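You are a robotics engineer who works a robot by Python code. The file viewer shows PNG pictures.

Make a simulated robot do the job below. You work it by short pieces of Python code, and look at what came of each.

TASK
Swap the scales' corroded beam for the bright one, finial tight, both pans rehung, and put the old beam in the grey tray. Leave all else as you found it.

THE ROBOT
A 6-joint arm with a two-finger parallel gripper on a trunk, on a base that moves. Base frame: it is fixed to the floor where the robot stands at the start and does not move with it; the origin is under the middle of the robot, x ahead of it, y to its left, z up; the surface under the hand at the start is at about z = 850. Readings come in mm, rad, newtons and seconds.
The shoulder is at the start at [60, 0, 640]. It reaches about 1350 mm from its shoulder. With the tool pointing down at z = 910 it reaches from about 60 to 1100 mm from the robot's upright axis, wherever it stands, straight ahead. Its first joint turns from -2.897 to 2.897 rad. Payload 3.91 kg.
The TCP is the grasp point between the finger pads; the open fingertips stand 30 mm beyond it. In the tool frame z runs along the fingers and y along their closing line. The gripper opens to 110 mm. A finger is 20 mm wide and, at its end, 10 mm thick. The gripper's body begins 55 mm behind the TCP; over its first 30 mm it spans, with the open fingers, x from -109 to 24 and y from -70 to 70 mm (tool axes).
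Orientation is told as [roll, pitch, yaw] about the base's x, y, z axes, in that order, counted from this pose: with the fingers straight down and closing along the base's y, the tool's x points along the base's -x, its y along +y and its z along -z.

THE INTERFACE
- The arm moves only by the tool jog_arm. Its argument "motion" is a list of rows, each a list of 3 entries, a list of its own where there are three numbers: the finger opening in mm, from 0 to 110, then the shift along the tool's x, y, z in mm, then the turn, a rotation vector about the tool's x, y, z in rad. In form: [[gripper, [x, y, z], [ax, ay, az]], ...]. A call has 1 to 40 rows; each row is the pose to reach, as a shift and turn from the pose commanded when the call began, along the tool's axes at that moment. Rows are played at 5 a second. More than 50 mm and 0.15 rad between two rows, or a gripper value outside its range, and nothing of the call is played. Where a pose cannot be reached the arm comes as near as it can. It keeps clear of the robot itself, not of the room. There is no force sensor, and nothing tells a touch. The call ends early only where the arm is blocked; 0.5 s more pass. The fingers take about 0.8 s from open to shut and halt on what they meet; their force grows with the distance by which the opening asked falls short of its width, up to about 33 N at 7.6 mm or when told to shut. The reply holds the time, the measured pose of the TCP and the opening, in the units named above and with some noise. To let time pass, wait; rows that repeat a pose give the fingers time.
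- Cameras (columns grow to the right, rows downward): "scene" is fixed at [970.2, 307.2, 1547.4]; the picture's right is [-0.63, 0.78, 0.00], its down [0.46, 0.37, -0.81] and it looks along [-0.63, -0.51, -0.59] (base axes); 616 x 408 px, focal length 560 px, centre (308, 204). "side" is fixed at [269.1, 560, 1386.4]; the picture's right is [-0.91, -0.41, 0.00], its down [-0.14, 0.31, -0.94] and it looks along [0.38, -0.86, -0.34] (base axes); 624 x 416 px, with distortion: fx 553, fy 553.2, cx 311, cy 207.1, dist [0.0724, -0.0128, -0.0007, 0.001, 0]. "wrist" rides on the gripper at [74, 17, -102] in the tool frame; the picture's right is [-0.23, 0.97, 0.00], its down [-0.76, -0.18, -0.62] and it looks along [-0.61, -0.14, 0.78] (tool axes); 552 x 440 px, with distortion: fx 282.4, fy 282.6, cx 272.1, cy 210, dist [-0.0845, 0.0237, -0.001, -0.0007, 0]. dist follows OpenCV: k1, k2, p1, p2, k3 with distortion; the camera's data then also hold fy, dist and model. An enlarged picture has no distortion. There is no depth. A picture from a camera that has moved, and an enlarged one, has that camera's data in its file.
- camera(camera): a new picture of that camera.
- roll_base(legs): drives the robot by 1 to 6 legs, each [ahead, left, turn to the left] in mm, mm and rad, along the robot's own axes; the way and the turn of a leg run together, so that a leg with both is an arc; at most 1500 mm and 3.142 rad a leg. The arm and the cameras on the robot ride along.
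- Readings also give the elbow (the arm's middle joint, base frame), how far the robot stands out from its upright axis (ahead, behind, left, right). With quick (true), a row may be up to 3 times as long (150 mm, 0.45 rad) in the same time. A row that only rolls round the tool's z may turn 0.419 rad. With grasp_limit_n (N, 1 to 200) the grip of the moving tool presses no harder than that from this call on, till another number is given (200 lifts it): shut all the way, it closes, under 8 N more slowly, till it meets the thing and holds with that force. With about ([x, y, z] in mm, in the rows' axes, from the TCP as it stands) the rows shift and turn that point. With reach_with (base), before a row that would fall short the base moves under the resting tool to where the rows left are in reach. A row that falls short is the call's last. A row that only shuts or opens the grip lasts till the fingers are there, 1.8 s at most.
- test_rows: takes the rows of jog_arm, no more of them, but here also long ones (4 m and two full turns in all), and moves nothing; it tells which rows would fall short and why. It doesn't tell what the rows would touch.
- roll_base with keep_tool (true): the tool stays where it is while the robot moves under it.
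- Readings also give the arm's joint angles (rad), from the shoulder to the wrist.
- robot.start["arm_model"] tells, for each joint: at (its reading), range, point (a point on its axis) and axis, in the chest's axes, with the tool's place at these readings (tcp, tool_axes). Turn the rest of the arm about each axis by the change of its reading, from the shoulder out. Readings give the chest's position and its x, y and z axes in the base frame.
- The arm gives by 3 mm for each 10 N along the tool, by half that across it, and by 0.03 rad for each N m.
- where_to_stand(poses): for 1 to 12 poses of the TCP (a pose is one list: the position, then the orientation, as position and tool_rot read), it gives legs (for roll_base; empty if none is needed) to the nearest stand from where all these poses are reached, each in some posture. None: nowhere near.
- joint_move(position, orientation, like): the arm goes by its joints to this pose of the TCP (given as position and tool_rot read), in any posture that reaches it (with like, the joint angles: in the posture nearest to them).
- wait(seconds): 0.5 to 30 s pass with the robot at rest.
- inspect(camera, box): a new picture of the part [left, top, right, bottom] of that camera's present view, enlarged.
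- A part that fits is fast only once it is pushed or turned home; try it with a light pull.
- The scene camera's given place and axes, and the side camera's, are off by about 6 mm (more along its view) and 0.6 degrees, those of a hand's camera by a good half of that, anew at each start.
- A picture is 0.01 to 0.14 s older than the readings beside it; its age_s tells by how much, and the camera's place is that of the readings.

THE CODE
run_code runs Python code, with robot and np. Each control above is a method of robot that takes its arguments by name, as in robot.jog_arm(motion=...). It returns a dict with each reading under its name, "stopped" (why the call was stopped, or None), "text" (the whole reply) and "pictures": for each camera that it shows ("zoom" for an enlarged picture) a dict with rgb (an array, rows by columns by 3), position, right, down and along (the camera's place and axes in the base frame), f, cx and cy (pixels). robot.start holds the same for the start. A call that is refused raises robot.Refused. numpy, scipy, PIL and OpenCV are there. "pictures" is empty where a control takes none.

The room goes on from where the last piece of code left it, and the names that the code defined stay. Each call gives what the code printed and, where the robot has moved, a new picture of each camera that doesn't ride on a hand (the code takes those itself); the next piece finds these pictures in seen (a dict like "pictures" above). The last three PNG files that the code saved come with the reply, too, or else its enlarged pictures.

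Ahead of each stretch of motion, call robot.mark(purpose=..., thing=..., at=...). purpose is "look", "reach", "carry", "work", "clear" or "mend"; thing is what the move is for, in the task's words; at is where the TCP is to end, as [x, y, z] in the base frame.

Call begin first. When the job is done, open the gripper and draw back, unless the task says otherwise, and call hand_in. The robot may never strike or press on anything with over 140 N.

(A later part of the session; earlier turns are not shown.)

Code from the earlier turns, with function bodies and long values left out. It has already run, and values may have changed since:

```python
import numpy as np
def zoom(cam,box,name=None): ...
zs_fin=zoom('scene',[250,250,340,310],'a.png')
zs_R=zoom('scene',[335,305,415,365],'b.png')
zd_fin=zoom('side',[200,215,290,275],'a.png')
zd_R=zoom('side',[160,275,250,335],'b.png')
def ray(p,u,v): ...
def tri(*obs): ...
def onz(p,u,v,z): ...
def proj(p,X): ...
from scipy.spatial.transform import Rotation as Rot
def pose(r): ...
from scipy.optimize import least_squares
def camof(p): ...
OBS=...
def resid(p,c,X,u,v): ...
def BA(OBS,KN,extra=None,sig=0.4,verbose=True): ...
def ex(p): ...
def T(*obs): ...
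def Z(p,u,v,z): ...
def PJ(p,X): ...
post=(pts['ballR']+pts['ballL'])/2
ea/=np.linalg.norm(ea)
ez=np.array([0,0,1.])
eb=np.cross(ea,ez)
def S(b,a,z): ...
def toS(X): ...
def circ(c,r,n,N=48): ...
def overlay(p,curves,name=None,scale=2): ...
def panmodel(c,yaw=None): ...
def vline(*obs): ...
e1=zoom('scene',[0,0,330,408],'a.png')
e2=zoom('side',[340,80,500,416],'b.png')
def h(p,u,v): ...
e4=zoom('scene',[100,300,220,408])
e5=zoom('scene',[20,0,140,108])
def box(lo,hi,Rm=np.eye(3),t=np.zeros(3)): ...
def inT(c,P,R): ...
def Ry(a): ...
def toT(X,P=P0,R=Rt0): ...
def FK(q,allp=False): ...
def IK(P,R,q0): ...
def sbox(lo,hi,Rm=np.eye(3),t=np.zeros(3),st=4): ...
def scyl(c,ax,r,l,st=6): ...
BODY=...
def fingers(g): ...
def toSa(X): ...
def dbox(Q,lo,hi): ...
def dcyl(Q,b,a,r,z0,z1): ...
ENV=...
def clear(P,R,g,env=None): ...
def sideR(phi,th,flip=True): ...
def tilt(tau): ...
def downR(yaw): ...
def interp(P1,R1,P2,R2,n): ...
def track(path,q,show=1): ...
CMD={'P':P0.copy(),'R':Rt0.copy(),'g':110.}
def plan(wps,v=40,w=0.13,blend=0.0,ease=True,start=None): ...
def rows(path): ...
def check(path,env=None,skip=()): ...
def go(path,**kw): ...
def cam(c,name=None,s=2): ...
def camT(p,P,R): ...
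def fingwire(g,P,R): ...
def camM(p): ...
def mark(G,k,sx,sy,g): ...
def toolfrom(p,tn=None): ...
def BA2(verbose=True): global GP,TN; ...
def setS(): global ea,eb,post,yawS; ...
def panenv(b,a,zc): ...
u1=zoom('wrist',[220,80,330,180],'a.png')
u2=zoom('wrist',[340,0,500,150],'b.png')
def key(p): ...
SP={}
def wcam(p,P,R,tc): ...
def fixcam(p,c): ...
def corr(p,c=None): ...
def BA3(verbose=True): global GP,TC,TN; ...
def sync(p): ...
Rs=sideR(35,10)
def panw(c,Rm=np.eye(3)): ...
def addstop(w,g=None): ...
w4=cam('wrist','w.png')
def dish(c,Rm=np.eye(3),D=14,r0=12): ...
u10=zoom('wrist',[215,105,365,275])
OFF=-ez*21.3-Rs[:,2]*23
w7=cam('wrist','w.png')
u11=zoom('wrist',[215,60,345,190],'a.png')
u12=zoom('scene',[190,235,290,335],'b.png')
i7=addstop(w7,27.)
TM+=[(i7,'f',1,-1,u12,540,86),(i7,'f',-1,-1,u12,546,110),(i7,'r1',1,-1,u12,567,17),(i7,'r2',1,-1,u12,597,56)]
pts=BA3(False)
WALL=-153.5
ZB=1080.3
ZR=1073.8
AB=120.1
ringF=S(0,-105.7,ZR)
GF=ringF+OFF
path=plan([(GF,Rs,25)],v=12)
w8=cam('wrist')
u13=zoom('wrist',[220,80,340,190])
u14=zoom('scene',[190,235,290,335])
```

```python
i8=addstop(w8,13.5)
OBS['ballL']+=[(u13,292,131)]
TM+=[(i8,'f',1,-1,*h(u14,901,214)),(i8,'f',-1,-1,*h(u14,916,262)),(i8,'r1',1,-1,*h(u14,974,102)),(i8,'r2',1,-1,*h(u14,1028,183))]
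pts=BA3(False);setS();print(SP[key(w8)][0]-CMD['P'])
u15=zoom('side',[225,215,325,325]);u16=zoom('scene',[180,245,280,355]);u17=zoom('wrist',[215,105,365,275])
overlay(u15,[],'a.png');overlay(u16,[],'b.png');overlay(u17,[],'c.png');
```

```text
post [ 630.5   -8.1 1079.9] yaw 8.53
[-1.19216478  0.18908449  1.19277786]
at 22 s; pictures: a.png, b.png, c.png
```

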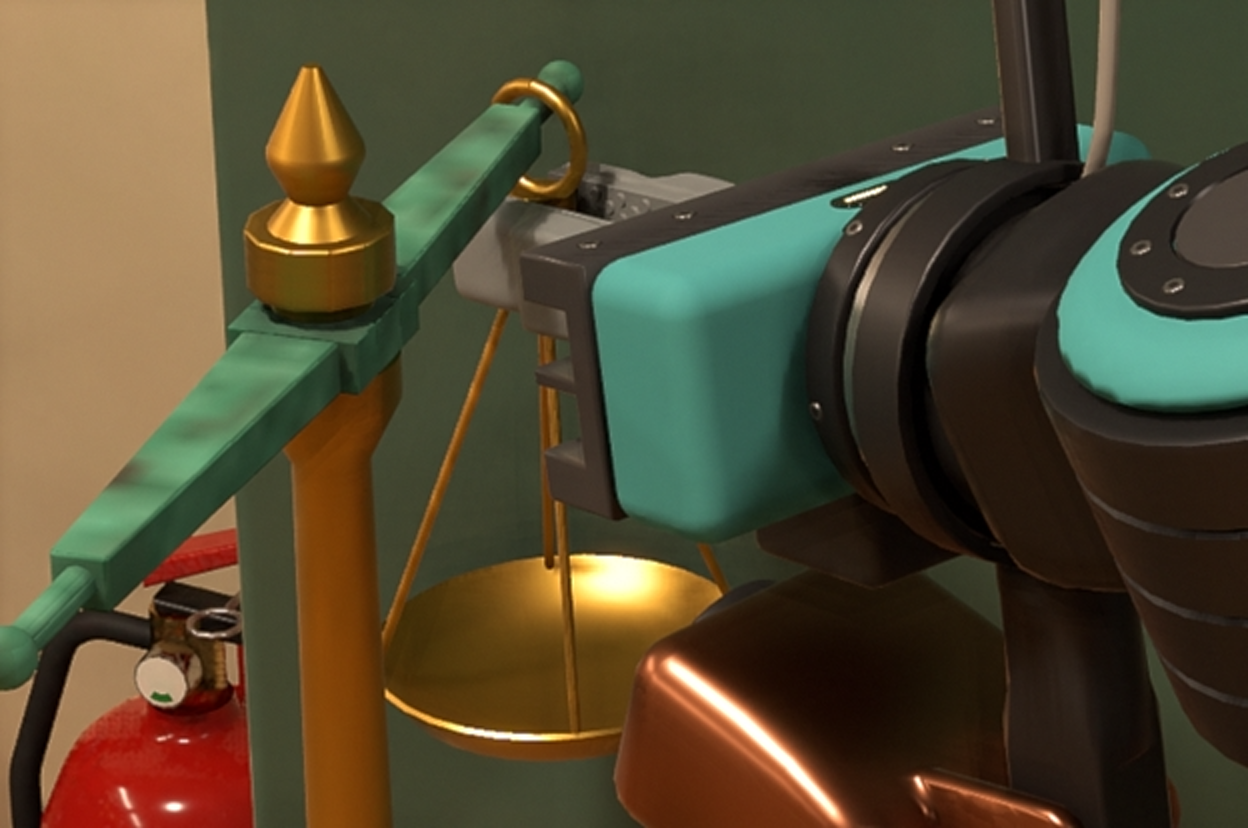

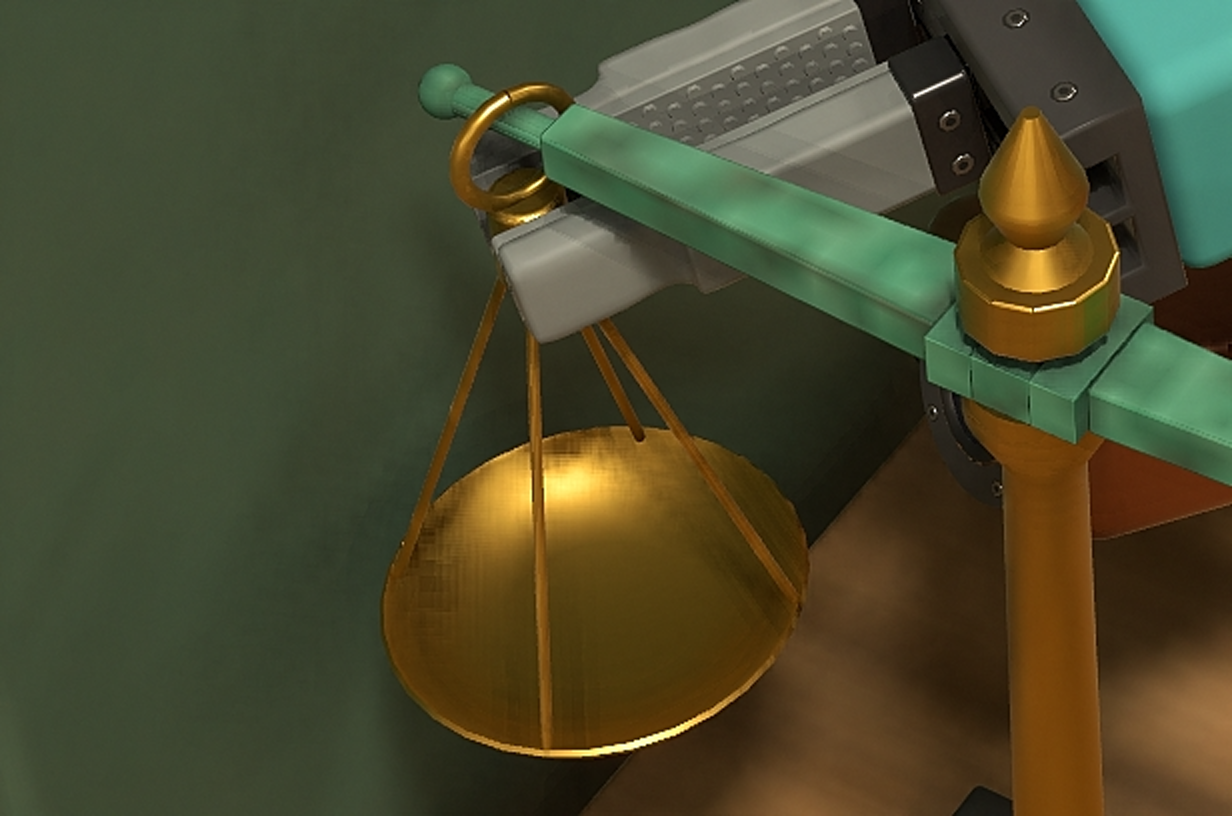

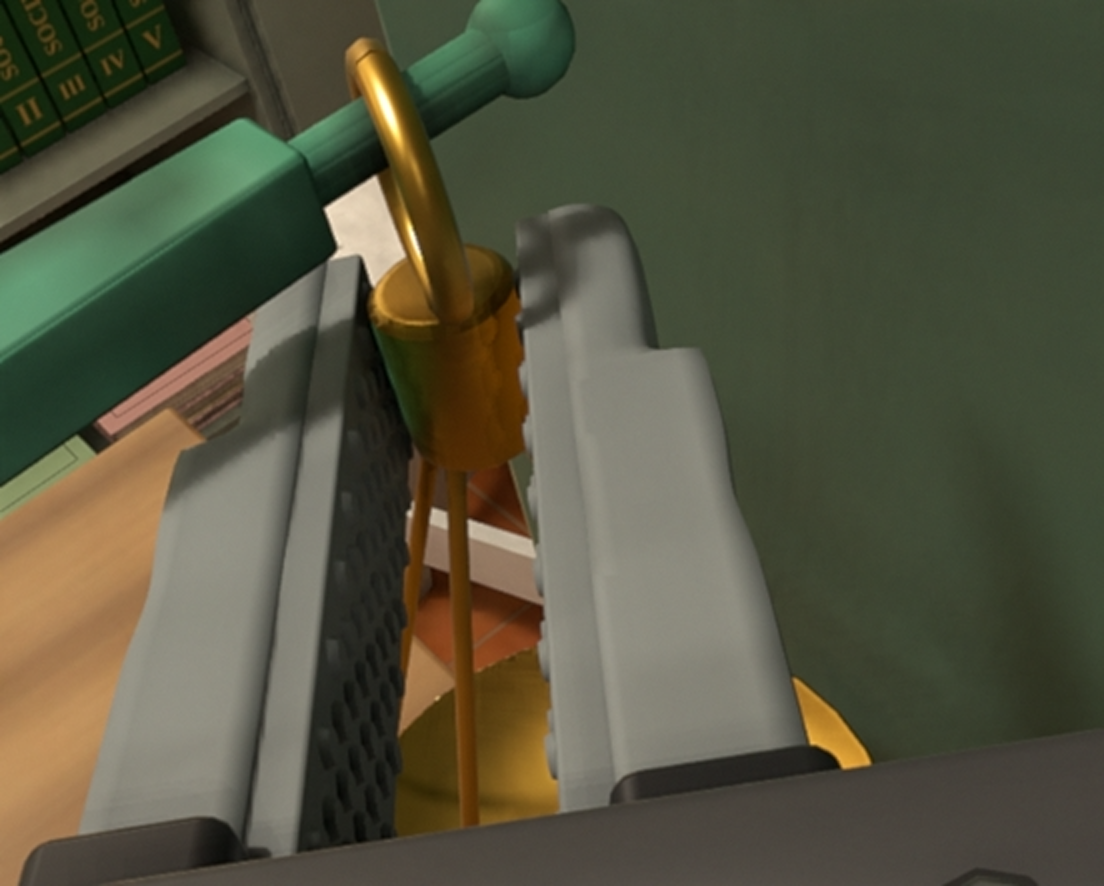

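```python
def Rs_(): return np.array([eb,ea,ez]).T
RR=11.1
def pancurves(c,Rp,N=48):
    return {'ring':circ(c,RR,Rp[:,1],N),'hubt':circ(c-Rp[:,2]*11.6,6.8,Rp[:,2],N),'hubb':circ(c-Rp[:,2]*27.8,6.8,Rp[:,2],N),'rim':circ(c-Rp[:,2]*111.4,39.7,Rp[:,2],N),'seam':np.array([c+Rp[:,2]*(RR+1.3)]*2)}
def projN(q,X): return np.array([proj(q,x) for x in X])
def fitcurves(fn,obs,x0,prior=None,sc=None):
    Q={id(p):corr(p) for k,p,u,v in obs}
    def f(x):
        cv=fn(x);r=[];cache={}
        for k,p,u,v in obs:
            q=Q[id(p)]
            if (k,id(p)) not in cache: cache[k,id(p)]=projN(q,cv[k])
            uv=cache[k,id(p)];s=np.linalg.norm(cv[k].mean(0)-q['position'])/p['f']
            a,b=uv[:-1],uv[1:];d=b-a;L=(d*d).sum(1)
            if L.max()<1e-9: r+=list((uv[0]-[u,v])*s);continue
            t=np.clip(((np.array([u,v])-a)*d).sum(1)/np.maximum(L,1e-12),0,1);e=a+d*t[:,None]-[u,v];i=np.argmin((e*e).sum(1))
            r.append(np.sign(d[i,0]*e[i,1]-d[i,1]*e[i,0])*np.linalg.norm(e[i])*s)
        if prior is not None: r+=list(prior(x))
        return np.array(r)
    s=least_squares(f,x0,x_scale=sc if sc is not None else 1.0,loss='soft_l1',f_scale=0.5)
    print('rms',np.sqrt(np.mean(s.fun**2)).round(2),'max',np.abs(s.fun).max().round(2));return s.x
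def fitpan(obs,c0,yaw0=0,prior=None):
    fn=lambda x:pancurves(x[:3],Rs_()@Rot.from_rotvec(x[3:]).as_matrix(),96)
    x=fitcurves(fn,obs,np.concatenate([c0,[0,0,np.radians(yaw0)]]),prior,[1,1,1,.02,.02,.05])
    Rp=Rs_()@Rot.from_rotvec(x[3:]).as_matrix();print('ring',toS(x[:3]),'rot(b,a,z) deg',np.degrees(x[3:]).round(1));return x[:3],Rp
def O(k,p,*uv): return [(k,*h(p,u,v)) for u,v in uv]
obs=O('ring',u16,(459,165),(480,120),(535,91),(560,98),(475,197),(500,203),(530,190))+O('ring',u15,(505,95),(545,92),(570,120),(579,155),(565,185),(540,191))+O('ring',u13,(385,360),(420,450),(455,560),(478,660))\
 +O('rim',u16,(381,610),(420,700),(570,757),(700,718),(790,640),(809,565),(740,455),(620,426),(500,452))+O('rim',u15,(386,690),(450,728),(530,741),(600,736),(460,572),(580,554),(700,577))+O('rim',u17,(420,712),(500,661),(820,700),(865,755))\
 +O('seam',u16,(508,93))+O('seam',u15,(530,83))+O('seam',u13,(352,283))
cF,RpF=fitpan(obs,ringF,-22)
Pt,Rt=SP[key(w8)];print('ring in tool',Rt.T@(cF-Pt),'hub in tool',Rt.T@(cF-RpF[:,2]*19.7-Pt))
cv=list(pancurves(cF,RpF).values());overlay(u16,cv,'a.png');overlay(u17,cv,'b.png');
```

```text
rms 0.39 max 1.07
ring [   0.  -105.5 1073.8] rot(b,a,z) deg [  0.6   1.8 -20. ]
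ring in tool [19.9206962  -0.46491011 20.44808839] hub in tool [ 0.41491505 -0.33344677 23.20439373]
at 22 s; pictures: a.png, b.png
```

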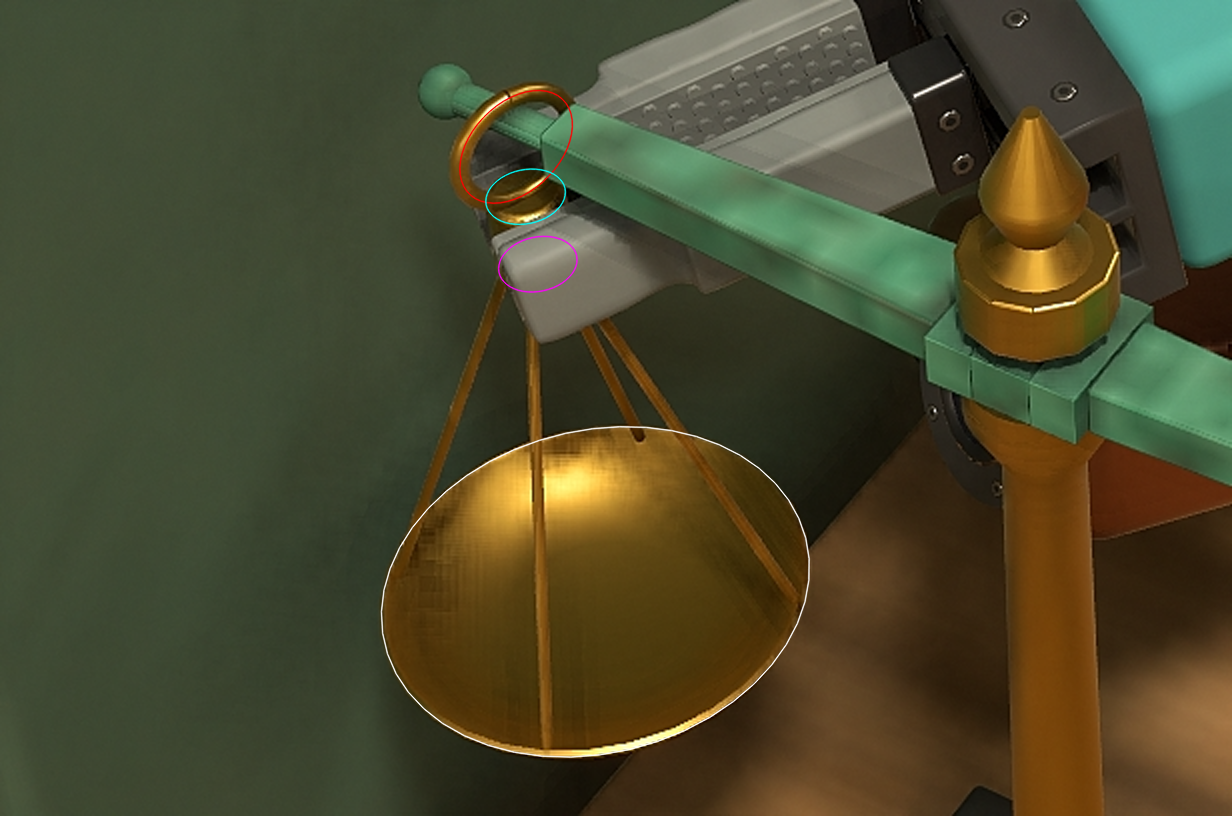

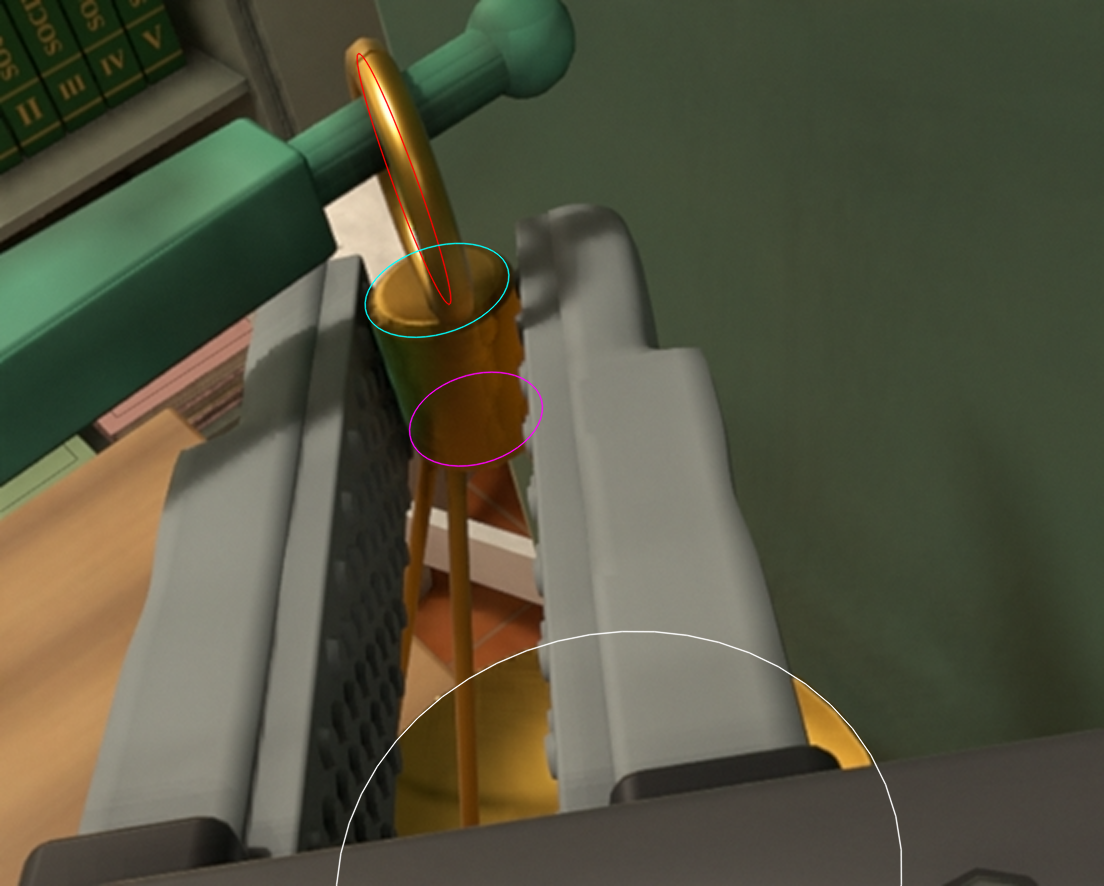

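```python
def pancloud():
    t=np.linspace(0,2*np.pi,48,endpoint=False);s=np.linspace(0,2*np.pi,8,endpoint=False)
    ring=np.array([[(11.2+1.65*np.cos(q))*np.cos(a),1.65*np.sin(q),(11.2+1.65*np.cos(q))*np.sin(a)] for a in t for q in s])
    hub=scyl([0,0,-19.7],[0,0,1],7,8.5,2)
    d=np.concatenate([circ([0,0,-111.4],40,[0,0,1]),circ([0,0,-124],27,[0,0,1]),circ([0,0,-127.5],18,[0,0,1])]+[circ([0,0,-28-z],6+0.38*z,[0,0,1],16) for z in (10,30,50,70)])
    return {'ring':ring,'hub':hub,'dish':d}
PC=pancloud()
def heldcheck(path,hold,env,g=13.5,show=False):
    m={}
    for P,R,_ in path:
        c=P+R@hold[0];Rp=R@hold[1];row=clear(P,R,g,env)
        for n,pp in PC.items():
            Q=toSa(c+pp@Rp.T)
            for e,f in env.items(): row[n+'-'+e]=round(float(f(Q).min()),1)
        if show: print(toS(c),sorted(row.items(),key=lambda t:t[1])[:4])
        for k,v in row.items(): m[k]=min(m.get(k,1e9),v)
    print(sorted(m.items(),key=lambda t:t[1])[:8])
holdF=(Rt.T@(cF-Pt),Rt.T@RpF)
ZB=1080.1
def ringpose(hold,b,a,z,tau,Rb=None,g=0):
    R=tilt(tau)@(Rs if Rb is None else Rb);return (S(b,a,z)-R@hold[0],R,g)
CMD['P']=CMD['P']+0.6*(Pt-CMD['P'])
K=[(0,-105.8,1076.5,0.3),(0,-108,1078.5,1.6),(0,-112,1078.7,3.6),(0,-116.5,1078.7,5.8),(0,-121,1078.7,8),(-0.3,-125,1078.6,9.8),(-1.2,-128.3,1078.2,11),(-4,-129.5,1076.5,11.3),(-11,-129.3,1073,11.2),(-22,-126,1069,9.8)]
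p1=[ringpose(holdF,*k) for k in K]
spot2=(-112,62)
Rput=Rot.from_rotvec(-ea*np.radians(1.8)-eb*np.radians(0.6)).as_matrix()@Rs
p2=plan([ringpose(holdF,-62,-100,1058,3),ringpose(holdF,-105,-10,1025,0,Rput),ringpose(holdF,*spot2,997,0,Rput)],v=28,w=0.06,blend=0.9,start=p1[-1])
env={k:v for k,v in ENV.items() if k!='panF'}
heldcheck(p1+p2,holdF,env,show=True);check(p1+p2,env)
print(robot.test_rows(motion=rows(p1+p2+[ringpose(holdF,*spot2,976,0,Rput)]))['text'])
heldcheck([ringpose(holdF,*spot2,976.5,0,Rput)],holdF,env)
```

```text
[   0.  -105.8 1076.5] [('ring-beam', 3.2), ('fing-beam', 5.0), ('dish-wall', 9.9), ('hub-beam', 10.6)]
[   0.  -108.  1078.5] [('fing-beam', 2.4), ('ring-beam', 5.1), ('hub-beam', 9.3), ('dish-wall', 10.2)]
[   0.  -112.  1078.7] [('fing-beam', 1.1), ('ring-beam', 4.5), ('hub-beam', 8.6), ('dish-wall', 10.2)]
[  -0.  -116.5 1078.7] [('fing-beam', -0.0), ('ring-beam', 3.4), ('hub-beam', 8.8), ('dish-wall', 10.1)]
[  -0.  -121.  1078.7] [('fing-beam', -0.8), ('ring-beam', 3.6), ('hub-beam', 8.6), ('dish-wall', 10.0)]
[-3.0000e-01 -1.2500e+02  1.0786e+03] [('fing-beam', -1.1), ('ring-beam', 4.5), ('hub-beam', 7.2), ('dish-wall', 9.7)]
[  -1.2 -128.3 1078.2] [('fing-beam', 1.6), ('ring-beam', 6.2), ('hub-beam', 6.8), ('dish-wall', 8.9)]
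[  -4.  -129.5 1076.5] [('fing-beam', 4.2), ('ring-beam', 8.0), ('fing-wall', 8.1), ('dish-wall', 8.3)]
[ -11.  -129.3 1073. ] [('ring-beam', 7.5), ('fing-wall', 8.3), ('dish-wall', 8.3), ('fing-beam', 9.6)]
[ -22. -126. 1069.] [('dish-wall', 8.7), ('fing-wall', 11.2), ('ring-beam', 11.2), ('fing-beam', 17.6)]
[ -32.5 -119.2 1066.1] [('dish-wall', 11.9), ('fing-wall', 17.6), ('ring-beam', 18.9), ('fing-beam', 25.4)]
[ -51.  -106.1 1060.7] [('dish-wall', 18.8), ('fing-wall', 29.9), ('ring-beam', 37.4), ('fing-beam', 38.6)]
[ -66.1  -88.8 1054. ] [('dish-wall', 31.9), ('fing-wall', 46.8), ('dish-post', 51.0), ('ring-beam', 51.3)]
[ -77.7  -67.  1045.9] [('dish-post', 41.1), ('dish-wall', 51.3), ('ring-beam', 65.1), ('fing-beam', 67.2)]
[ -88.6  -44.3 1037.6] [('dish-post', 35.8), ('dish-table', 59.4), ('fing-post', 71.3), ('dish-wall', 72.3)]
[ -98.8  -21.4 1029.2] [('dish-post', 31.5), ('dish-table', 51.2), ('copper-table', 67.1), ('fing-post', 74.3)]
[-105.4    2.2 1020.2] [('dish-post', 28.1), ('dish-table', 42.4), ('copper-table', 57.2), ('fing-post', 80.6)]
[-108.5   26.5 1010.8] [('dish-post', 24.8), ('dish-table', 33.0), ('copper-table', 47.7), ('fing-post', 89.1)]
[-110.9   51.  1001.3] [('dish-post', 18.3), ('dish-table', 23.5), ('copper-table', 38.1), ('wrist-table', 96.6)]
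[-112.   62.  997.] [('dish-post', 16.6), ('dish-table', 19.2), ('copper-table', 33.9), ('wrist-table', 92.7)]
[('fing-beam', -1.1), ('ring-beam', 3.2), ('hub-beam', 6.8), ('fing-wall', 8.1), ('dish-wall', 8.3), ('dish-post', 16.6), ('rail-wall', 18.1), ('ring-wall', 18.1)]
rows 20 joint margin 0.1 max dq 0.1 q end [-0.51 -0.49  0.    2.47 -1.68  0.96 -1.16] clear [('fing-beam', 1.5), ('fing-wall', 13.5), ('rail-wall', 18.1), ('rail-beam', 21.1), ('rail-post', 21.8)]
every row is in reach
[('dish-table', -1.3), ('copper-table', 13.4), ('dish-post', 14.3), ('rail-table', 73.0), ('wrist-table', 73.0), ('fing-post', 80.9), ('hub-post', 85.5), ('dish-panN', 86.2)]
at 22 s; pictures: scene, side
```

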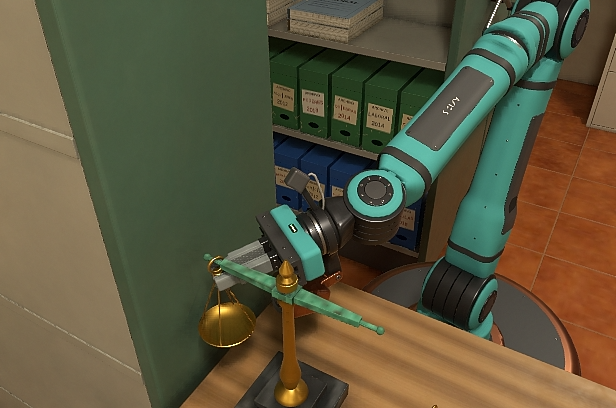

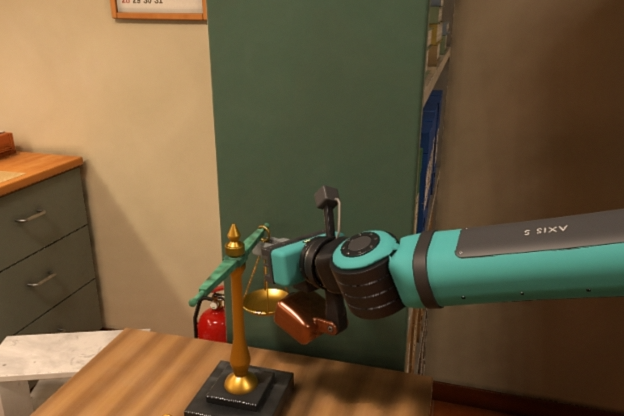

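```python
print('beam end corners',[toS(T(*o)[0]) for o in [[(zs_R,221,80),(zd_R,317,103),h(u1,594,77)],[(zs_R,194,116),(zd_R,268,94),h(u1,499,40)],[(zd_R,319,145),h(u1,620,216)]]])
def beamf(Q):
    hw=4.8+np.clip(96-np.abs(Q[:,1]),0,100)*0.06
    d=np.stack([np.abs(Q[:,0])-hw,np.abs(Q[:,1])-96,np.abs(Q[:,2]-ZB)-4.5],1)
    body=np.linalg.norm(np.maximum(d,0),axis=1)+np.minimum(d.max(1),0)
    return np.minimum.reduce([body,np.where(np.abs(Q[:,1])<AB,np.hypot(Q[:,0],Q[:,2]-ZB)-2.8,99),np.linalg.norm(Q-[0,AB,ZB],axis=1)-4.7,np.linalg.norm(Q-[0,-AB,ZB],axis=1)-4.7])
ENV['beam']=beamf
def ringpose2(hold,b,a,z,tau,dphi=0,dth=0,g=0):
    R=tilt(tau)@sideR(35+dphi,10+dth);return (S(b,a,z)-R@hold[0],R,g)
from scipy.optimize import minimize
FG=fingers(13.5)
def marg(hold,x):
    P,R,_=ringpose2(hold,*x);c=P+R@hold[0];Rp=R@hold[1]
    Qf=toSa(P+FG@R.T);Qr=toSa(c+PC['ring']@Rp.T);Qd=toSa(c+PC['dish']@Rp.T);Qb=toSa(P+BODY['rail']@R.T)
    return np.array([beamf(Qf).min(),beamf(Qr).min(),Qd[:,1].min()-WALL,Qf[:,1].min()-WALL,Qb[:,1].min()-WALL])
for dphi,dth in ((0,0),(-4,0),(-4,-3),(-6,-3),(-4,-5)):
    print(dphi,dth)
    for a in (-110,-116,-121,-125,-128):
        s=minimize(lambda y:np.sum(np.exp(-(marg(holdF,(y[0],a,y[1],y[2],dphi,dth))-[0,0,3,3,4])/1.0)),[0,1078,max(0,(-a-108)*0.45)],method='Nelder-Mead',options=dict(maxfev=120,initial_simplex=np.array([0,1078,max(0,(-a-108)*0.45)])+np.vstack([np.zeros(3),np.eye(3)])))
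        print('  ',a,s.x.round(1),marg(holdF,(s.x[0],a,s.x[1],s.x[2],dphi,dth)).round(1))
```

```text
beam end corners [array([  -4.7,   95.7, 1084.3]), array([   4.6,   95.5, 1084.5]), array([  -4.1,   95.3, 1075.6])]
0 0
   -110 [-7.0000e-01  1.0773e+03  1.5000e+00] [ 3.8  3.8  8.1 25.3 40.1]
   -116 [   1.2 1077.     3.9] [ 2.6  2.5  6.8 19.8 33.5]
   -121 [  -1.5 1077.1    6.3] [ 2.1  2.   6.6 15.4 27.8]
   -125 [ -25.6 1052.6   29.2] [28.4 24.2 39.1 17.9 18.5]
   -128 [ -23.6 1057.5   29.3] [24.7 21.2 36.1 14.9 15.5]
-4 0
   -110 [-5.0000e-01  1.0775e+03  1.8000e+00] [ 4.   4.   8.4 25.2 33.6]
   -116 [1.0000e-01 1.0775e+03 4.2000e+00] [ 2.8  2.8  7.1 19.7 27. ]
   -121 [  -2.6 1079.9    9.4] [ 2.9  2.8 12.6 15.9 20.7]
   -125 [  -4.1 1078.1   11.8] [ 4.5  4.2 13.5 12.5 16.1]
   -128 [ -35.8 1070.3   17.9] [23.  22.7 23.1 11.2 11.8]
-4 -3
   -110 [-6.0000e-01  1.0776e+03  3.4000e+00] [ 4.1  4.1  8.5 25.2 33.7]
   -116 [   1.4 1077.3    5.7] [ 2.9  2.8  7.1 19.7 27.3]
   -121 [  -2.8 1079.7   12.2] [ 2.7  2.6 15.2 16.2 21.2]
   -125 [  -4.4 1077.4   14.9] [ 4.5  4.  16.7 12.9 16.8]
   -128 [   8.4 1036.8   24. ] [29.3 29.  31.4 12.6 12.6]
-6 -3
   -110 [  -0.  1077.5    3.4] [ 4.2  4.2  8.5 25.1 30.5]
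   -116 [9.0000e-01 1.0775e+03 5.8000e+00] [ 3.   2.9  7.2 19.6 24.1]
   -121 [  -2.3 1079.8   10.8] [ 3.1  3.  12.4 15.8 18.3]
   -125 [  -3.5 1077.9   12.9] [ 4.6  4.4 12.7 12.4 14. ]
   -128 [  -5.9 1043.6   16.3] [32.5 22.3 16.7 10.3 10.5]
-4 -5
   -110 [-5.0000e-01  1.0776e+03  4.4000e+00] [ 4.1  4.1  8.5 25.2 33.9]
   -116 [   1.4 1077.5    6.8] [ 2.9  2.9  7.1 19.7 27.6]
   -121 [  -3.  1079.6   13.4] [ 2.7  2.5 15.5 16.3 21.8]
   -125 [  -4.5 1077.8   14.9] [ 4.4  4.  14.7 12.7 17.6]
   -128 [ -49.7 1047.2   71.3] [39.2 47.3 57.6 29.5 14.4]
at 22 s; pictures: none, as the robot has not moved
```

```python
K=[(0,-105.8,1076.2,0.3,-1),(0,-108.5,1077.5,1.4,-2.3),(0,-112.5,1077.5,2.9,-3.4),(0,-116.7,1077.6,4.6,-4),(-0.6,-121,1077.7,6.5,-4),(-1.5,-125,1077.3,8.4,-4),(-3.5,-128,1076,9.8,-4),(-10,-128.6,1073,10.3,-4),(-22,-125,1069,9,-3)]
p1=[ringpose2(holdF,*k) for k in K]
spot2=(-113,72)
p2=plan([ringpose(holdF,-62,-100,1058,3),ringpose(holdF,-105,-10,1028,0,Rput),ringpose(holdF,*spot2,998,0,Rput),ringpose(holdF,*spot2,984,0,Rput)],v=26,w=0.06,blend=0.7,start=p1[-1])
env={k:v for k,v in ENV.items() if k!='panF'}
heldcheck(p1+p2,holdF,env);check([(P,R,13.5) for P,R,g in p1+p2],env)
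robot.mark(purpose='carry',thing='far pan',at=ringpose(holdF,*spot2,977,0,Rput)[0].round(0).tolist())
r=go(p1+p2)
w9=cam('wrist','w.png');u18=zoom('scene',[370,300,510,408])
Pt,Rt=toolfrom(w9);cv=list(pancurves(Pt+Rt@holdF[0],Rt@holdF[1]).values());overlay(u18,cv,'a.png');print(Pt-CMD['P'])
```

```text
[('fing-beam', 1.7), ('ring-beam', 2.6), ('dish-table', 6.2), ('dish-wall', 6.4), ('fing-wall', 8.5), ('hub-beam', 8.6), ('rail-wall', 12.9), ('dish-post', 16.9)]
rows 20 joint margin 0.08 max dq 0.09 q end [-0.54 -0.47  0.    2.48 -1.69  1.   -1.13] clear [('fing-beam', 1.7), ('fing-wall', 8.5), ('rail-wall', 12.9), ('copper-table', 20.9), ('rail-beam', 22.2)]
t 26.0 stopped None pos [486.7, 58.3, 964.7] err [-0.6  1.9 -2.5] [ 0.0039 -0.0039  0.0046] gap 13.4 q [-0.546, -0.471, 0.0, 2.489, -1.693, 0.997, -1.115]
[ 0.87605374  2.47731421 -2.52209566]
at 26 s; pictures: scene, side, w.png, a.png
```

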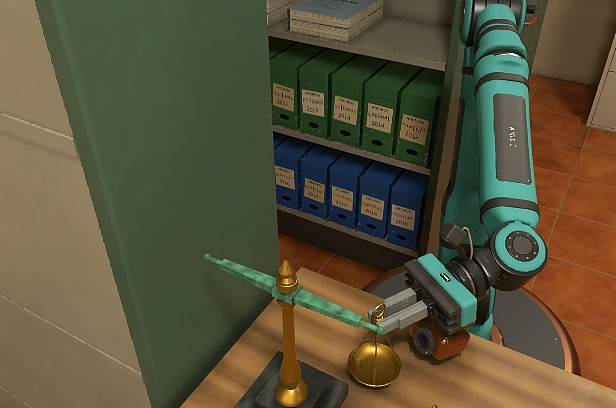

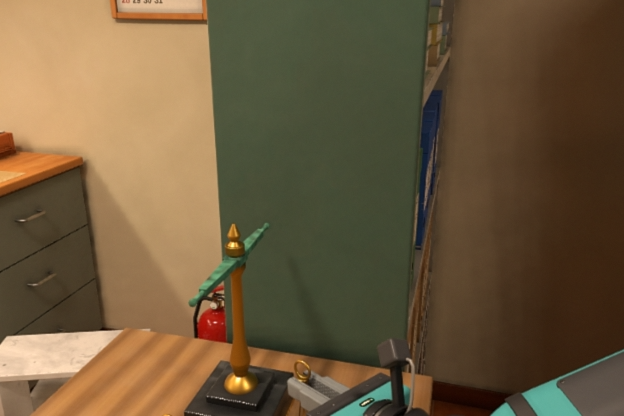

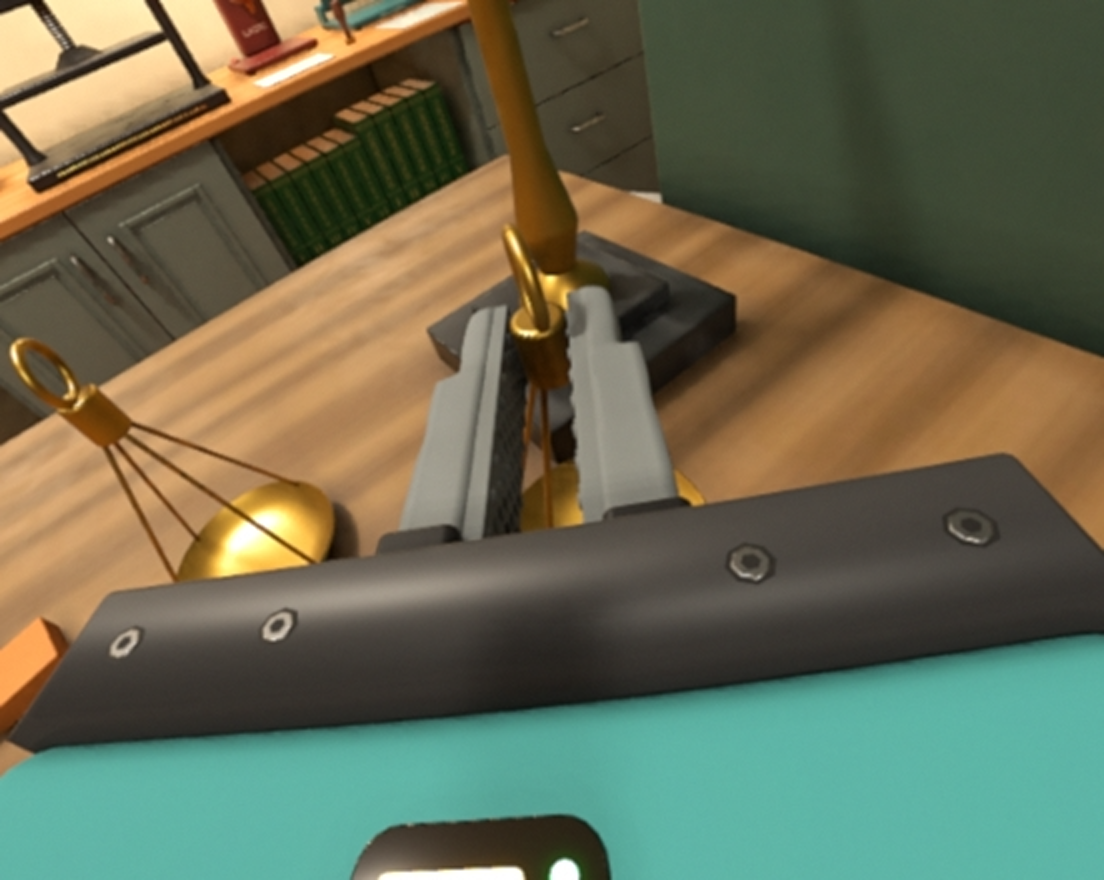

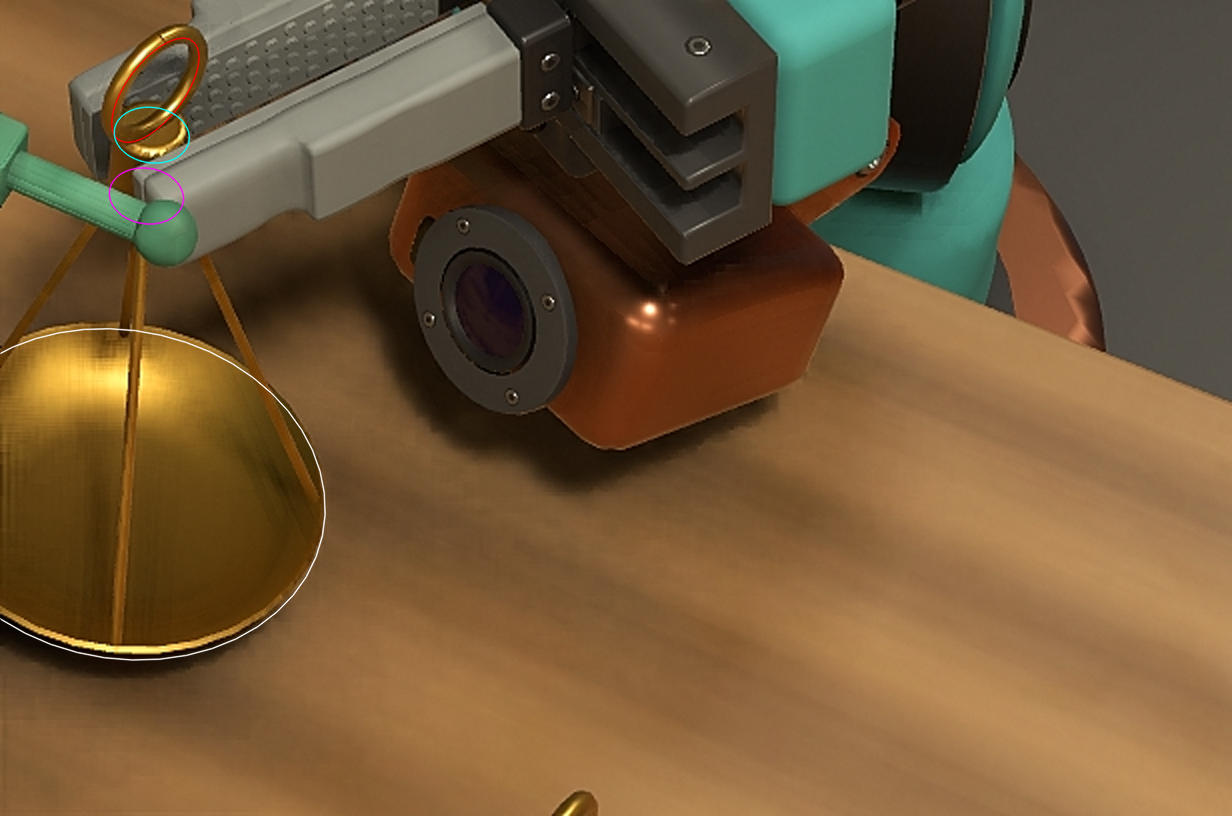

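```python
i9=addstop(w9,13.5)
TM+=[(i9,'f',1,-1,*h(u18,549,61)),(i9,'f',-1,-1,*h(u18,550,100)),(i9,'r2',1,-1,*h(u18,699,46))]
u19=zoom('wrist',[0,160,180,300]);u20=zoom('wrist',[205,100,385,240]);u21=zoom('side',[270,350,350,416])
overlay(u19,[],'a.png');overlay(u20,[pts['lo_nm'],pts['lo_fp'],pts['up_nm']],'b.png');overlay(u21,[],'c.png');
```

```text
at 26 s; pictures: a.png, b.png, c.png
```

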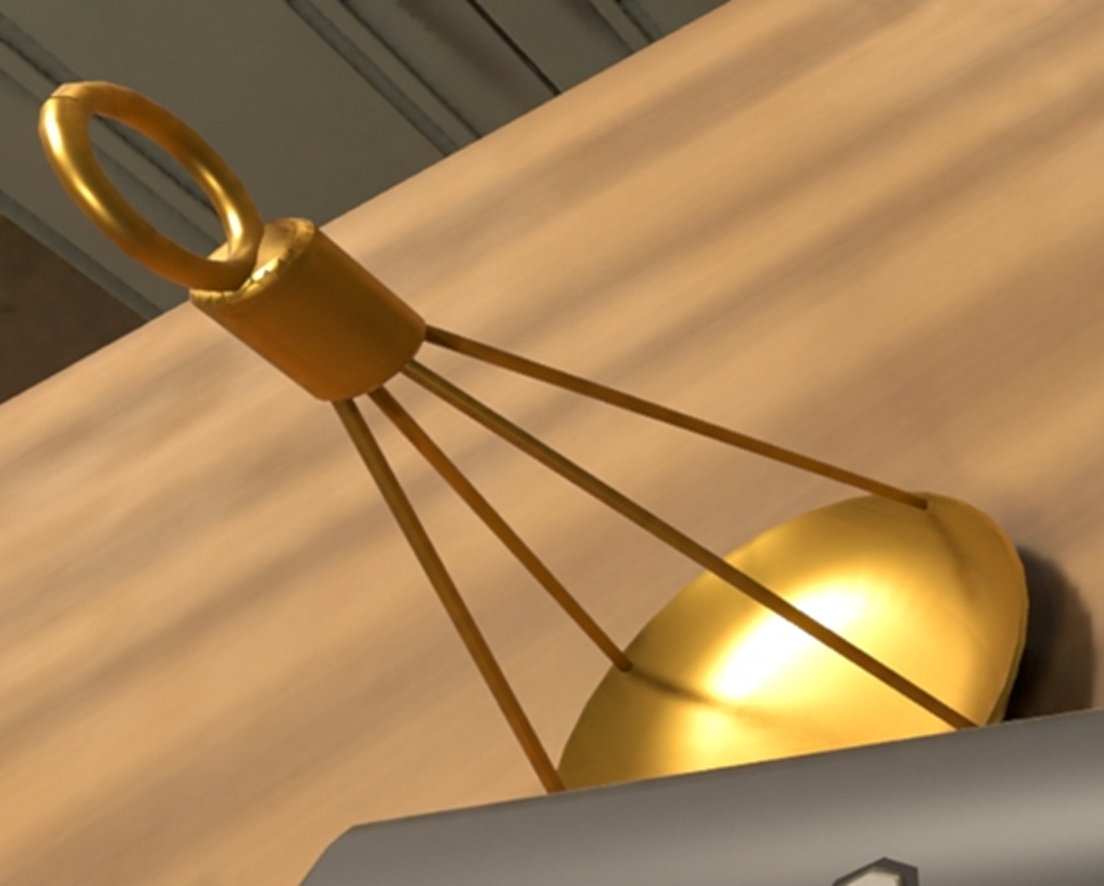

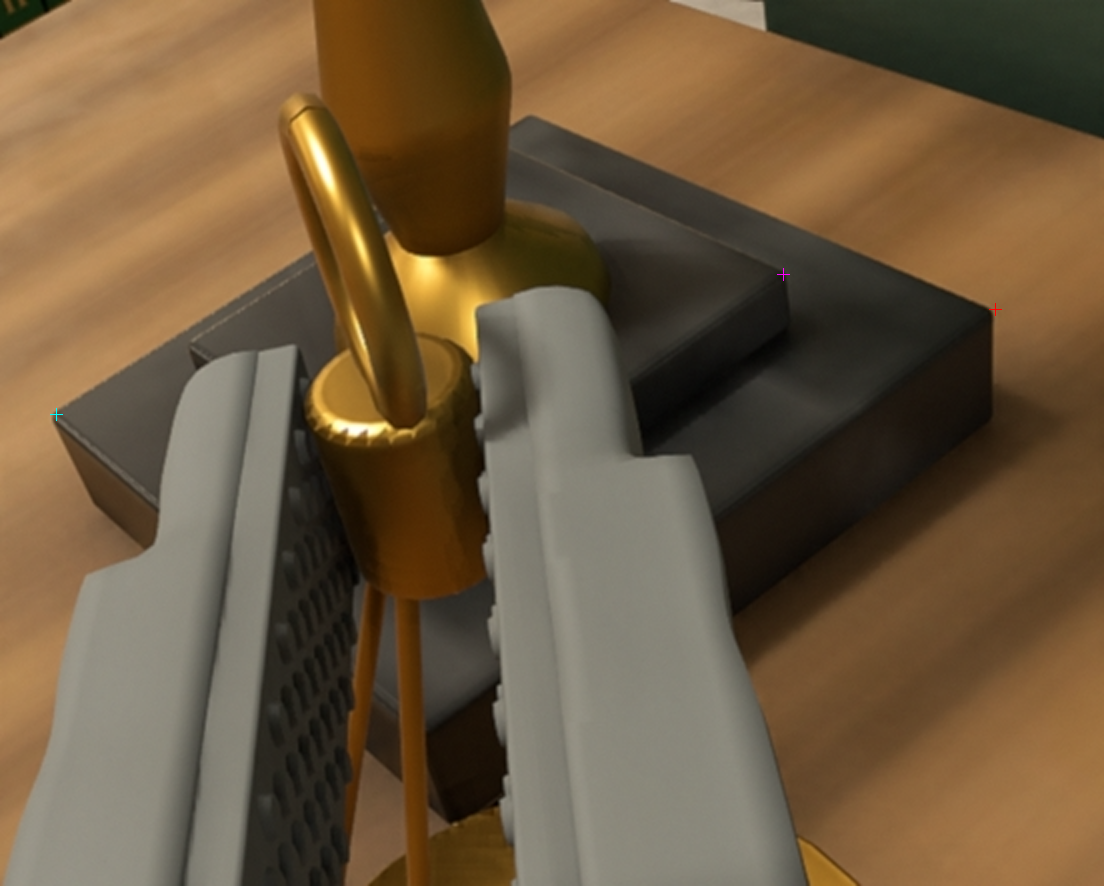

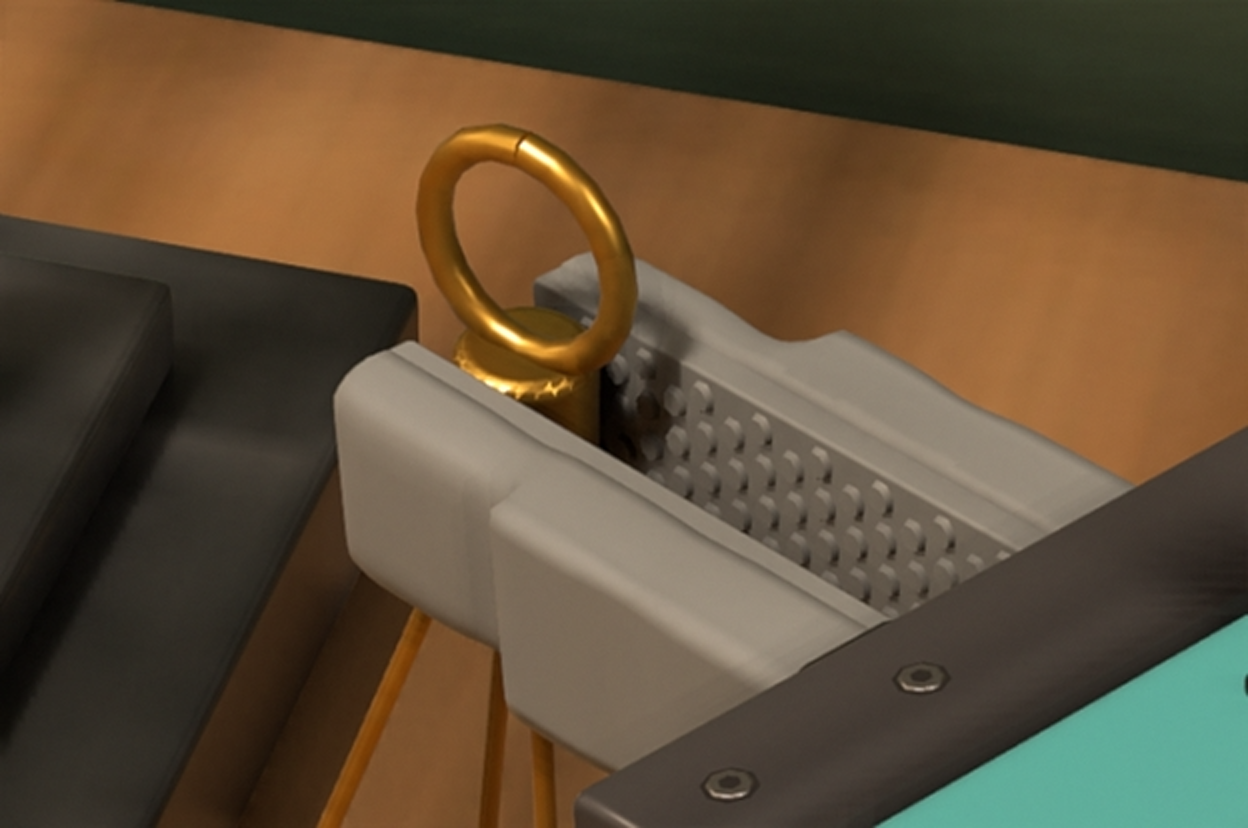

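```python
TM+=[(i9,'r2',1,-1,*h(u21,729,782)),(i9,'r1',1,-1,*h(u21,921,676))]
OBS['lo_nm'].append(h(u20,992,310));OBS['lo_fp'].append(h(u20,56,413));OBS['up_nm'].append(h(u20,785,273))
pts=BA3(False);setS();print(SP[key(w9)][0]-CMD['P'])
sF=T(h(u21,520,138),h(u20,303,109),h(u18,165,37));print('held seam',toS(sF[0]),sF[1])
sN=T(h(u19,62,97),h(u10,381,115));print('standing seam',toS(sN[0]),sN[1])
obs=O('ring',u19,(66,150),(105,220),(170,262),(235,262),(236,200),(180,140),(120,100))+O('ring',u10,(405,160),(450,235),(485,310),(356,150),(385,250),(430,320))+O('seam',u19,(62,97))+O('seam',u10,(381,115))\
+O('rim',u19,(560,770),(630,640),(720,560),(830,502),(930,492),(1010,545),(1027,620),(1005,705))+O('rim',u10,(400,760),(500,680),(600,644),(660,643))
cN,RpN=fitpan(obs,S(-1,191,976),0)
```

```text
post [ 630.5   -8.1 1079.8] yaw 8.52
[ 0.06036369  2.08025648 -2.16125281]
held seam [-112.8   74.4  994.1] [0.3, 0.6, 0.5]
standing seam [7.000e-01 1.907e+02 9.867e+02] [0.6, 0.6]
rms 0.6 max 1.72
ring [-5.000e-01  1.914e+02  9.745e+02] rot(b,a,z) deg [-0.3  0.1 -9.4]
at 26 s; pictures: none, as the robot has not moved
```

```python
Pd=CMD['P']-ez*7.4
r=go(plan([(Pd,CMD['R'],0)],v=3.7)+[(Pd,CMD['R'],0),(Pd,CMD['R'],30)])
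w10=cam('wrist');u22=zoom('wrist',[205,100,385,240]);u23=zoom('side',[270,350,350,416]);u24=zoom('scene',[330,295,430,395])
overlay(u22,[],'a.png')
def poly(r,z,ph,n=12,c=None):
    c=S(0,0,z) if c is None else np.array([c[0],c[1],z]);t=np.radians(ph)+np.linspace(0,2*np.pi,n+1);return c+r*np.stack([np.cos(t),np.sin(t),0*t],1)
for n,(p,u,v) in dict(a=(zs_fin,249,296),b=(zs_fin,286,289),c=(zs_fin,211,288),d=(zd_fin,249,286),e=(zd_fin,212,286)).items():
    X=Z(p,u,v,1088.6)-post;print(n,np.hypot(*X[:2]).round(1),np.degrees(np.arctan2(X[1],X[0])).round(1))
print(toS(pts['tip']))
cv=[poly(13,1088.6,8.5),poly(13,1099.3,8.5),circ(S(0,0,1085),9.7,ez)]
overlay(zs_fin,cv,'b.png');overlay(zd_fin,cv,'c.png');
```

```text
t 27.3 stopped None pos [488.2, 58.8, 956.5] err [ 0.9  2.4 -3.3] [ 0.0052 -0.0024  0.0046] gap 30.4 q [-0.543, -0.464, 0.0, 2.499, -1.707, 0.998, -1.093]
a 12.3 37.7
b 12.3 68.3
c 12.4 6.2
d 13.2 126.4
e 13.5 96.5
[-1.0000e-01  0.0000e+00  1.1288e+03]
at 27 s; pictures: scene, side, a.png, b.png, c.png
```

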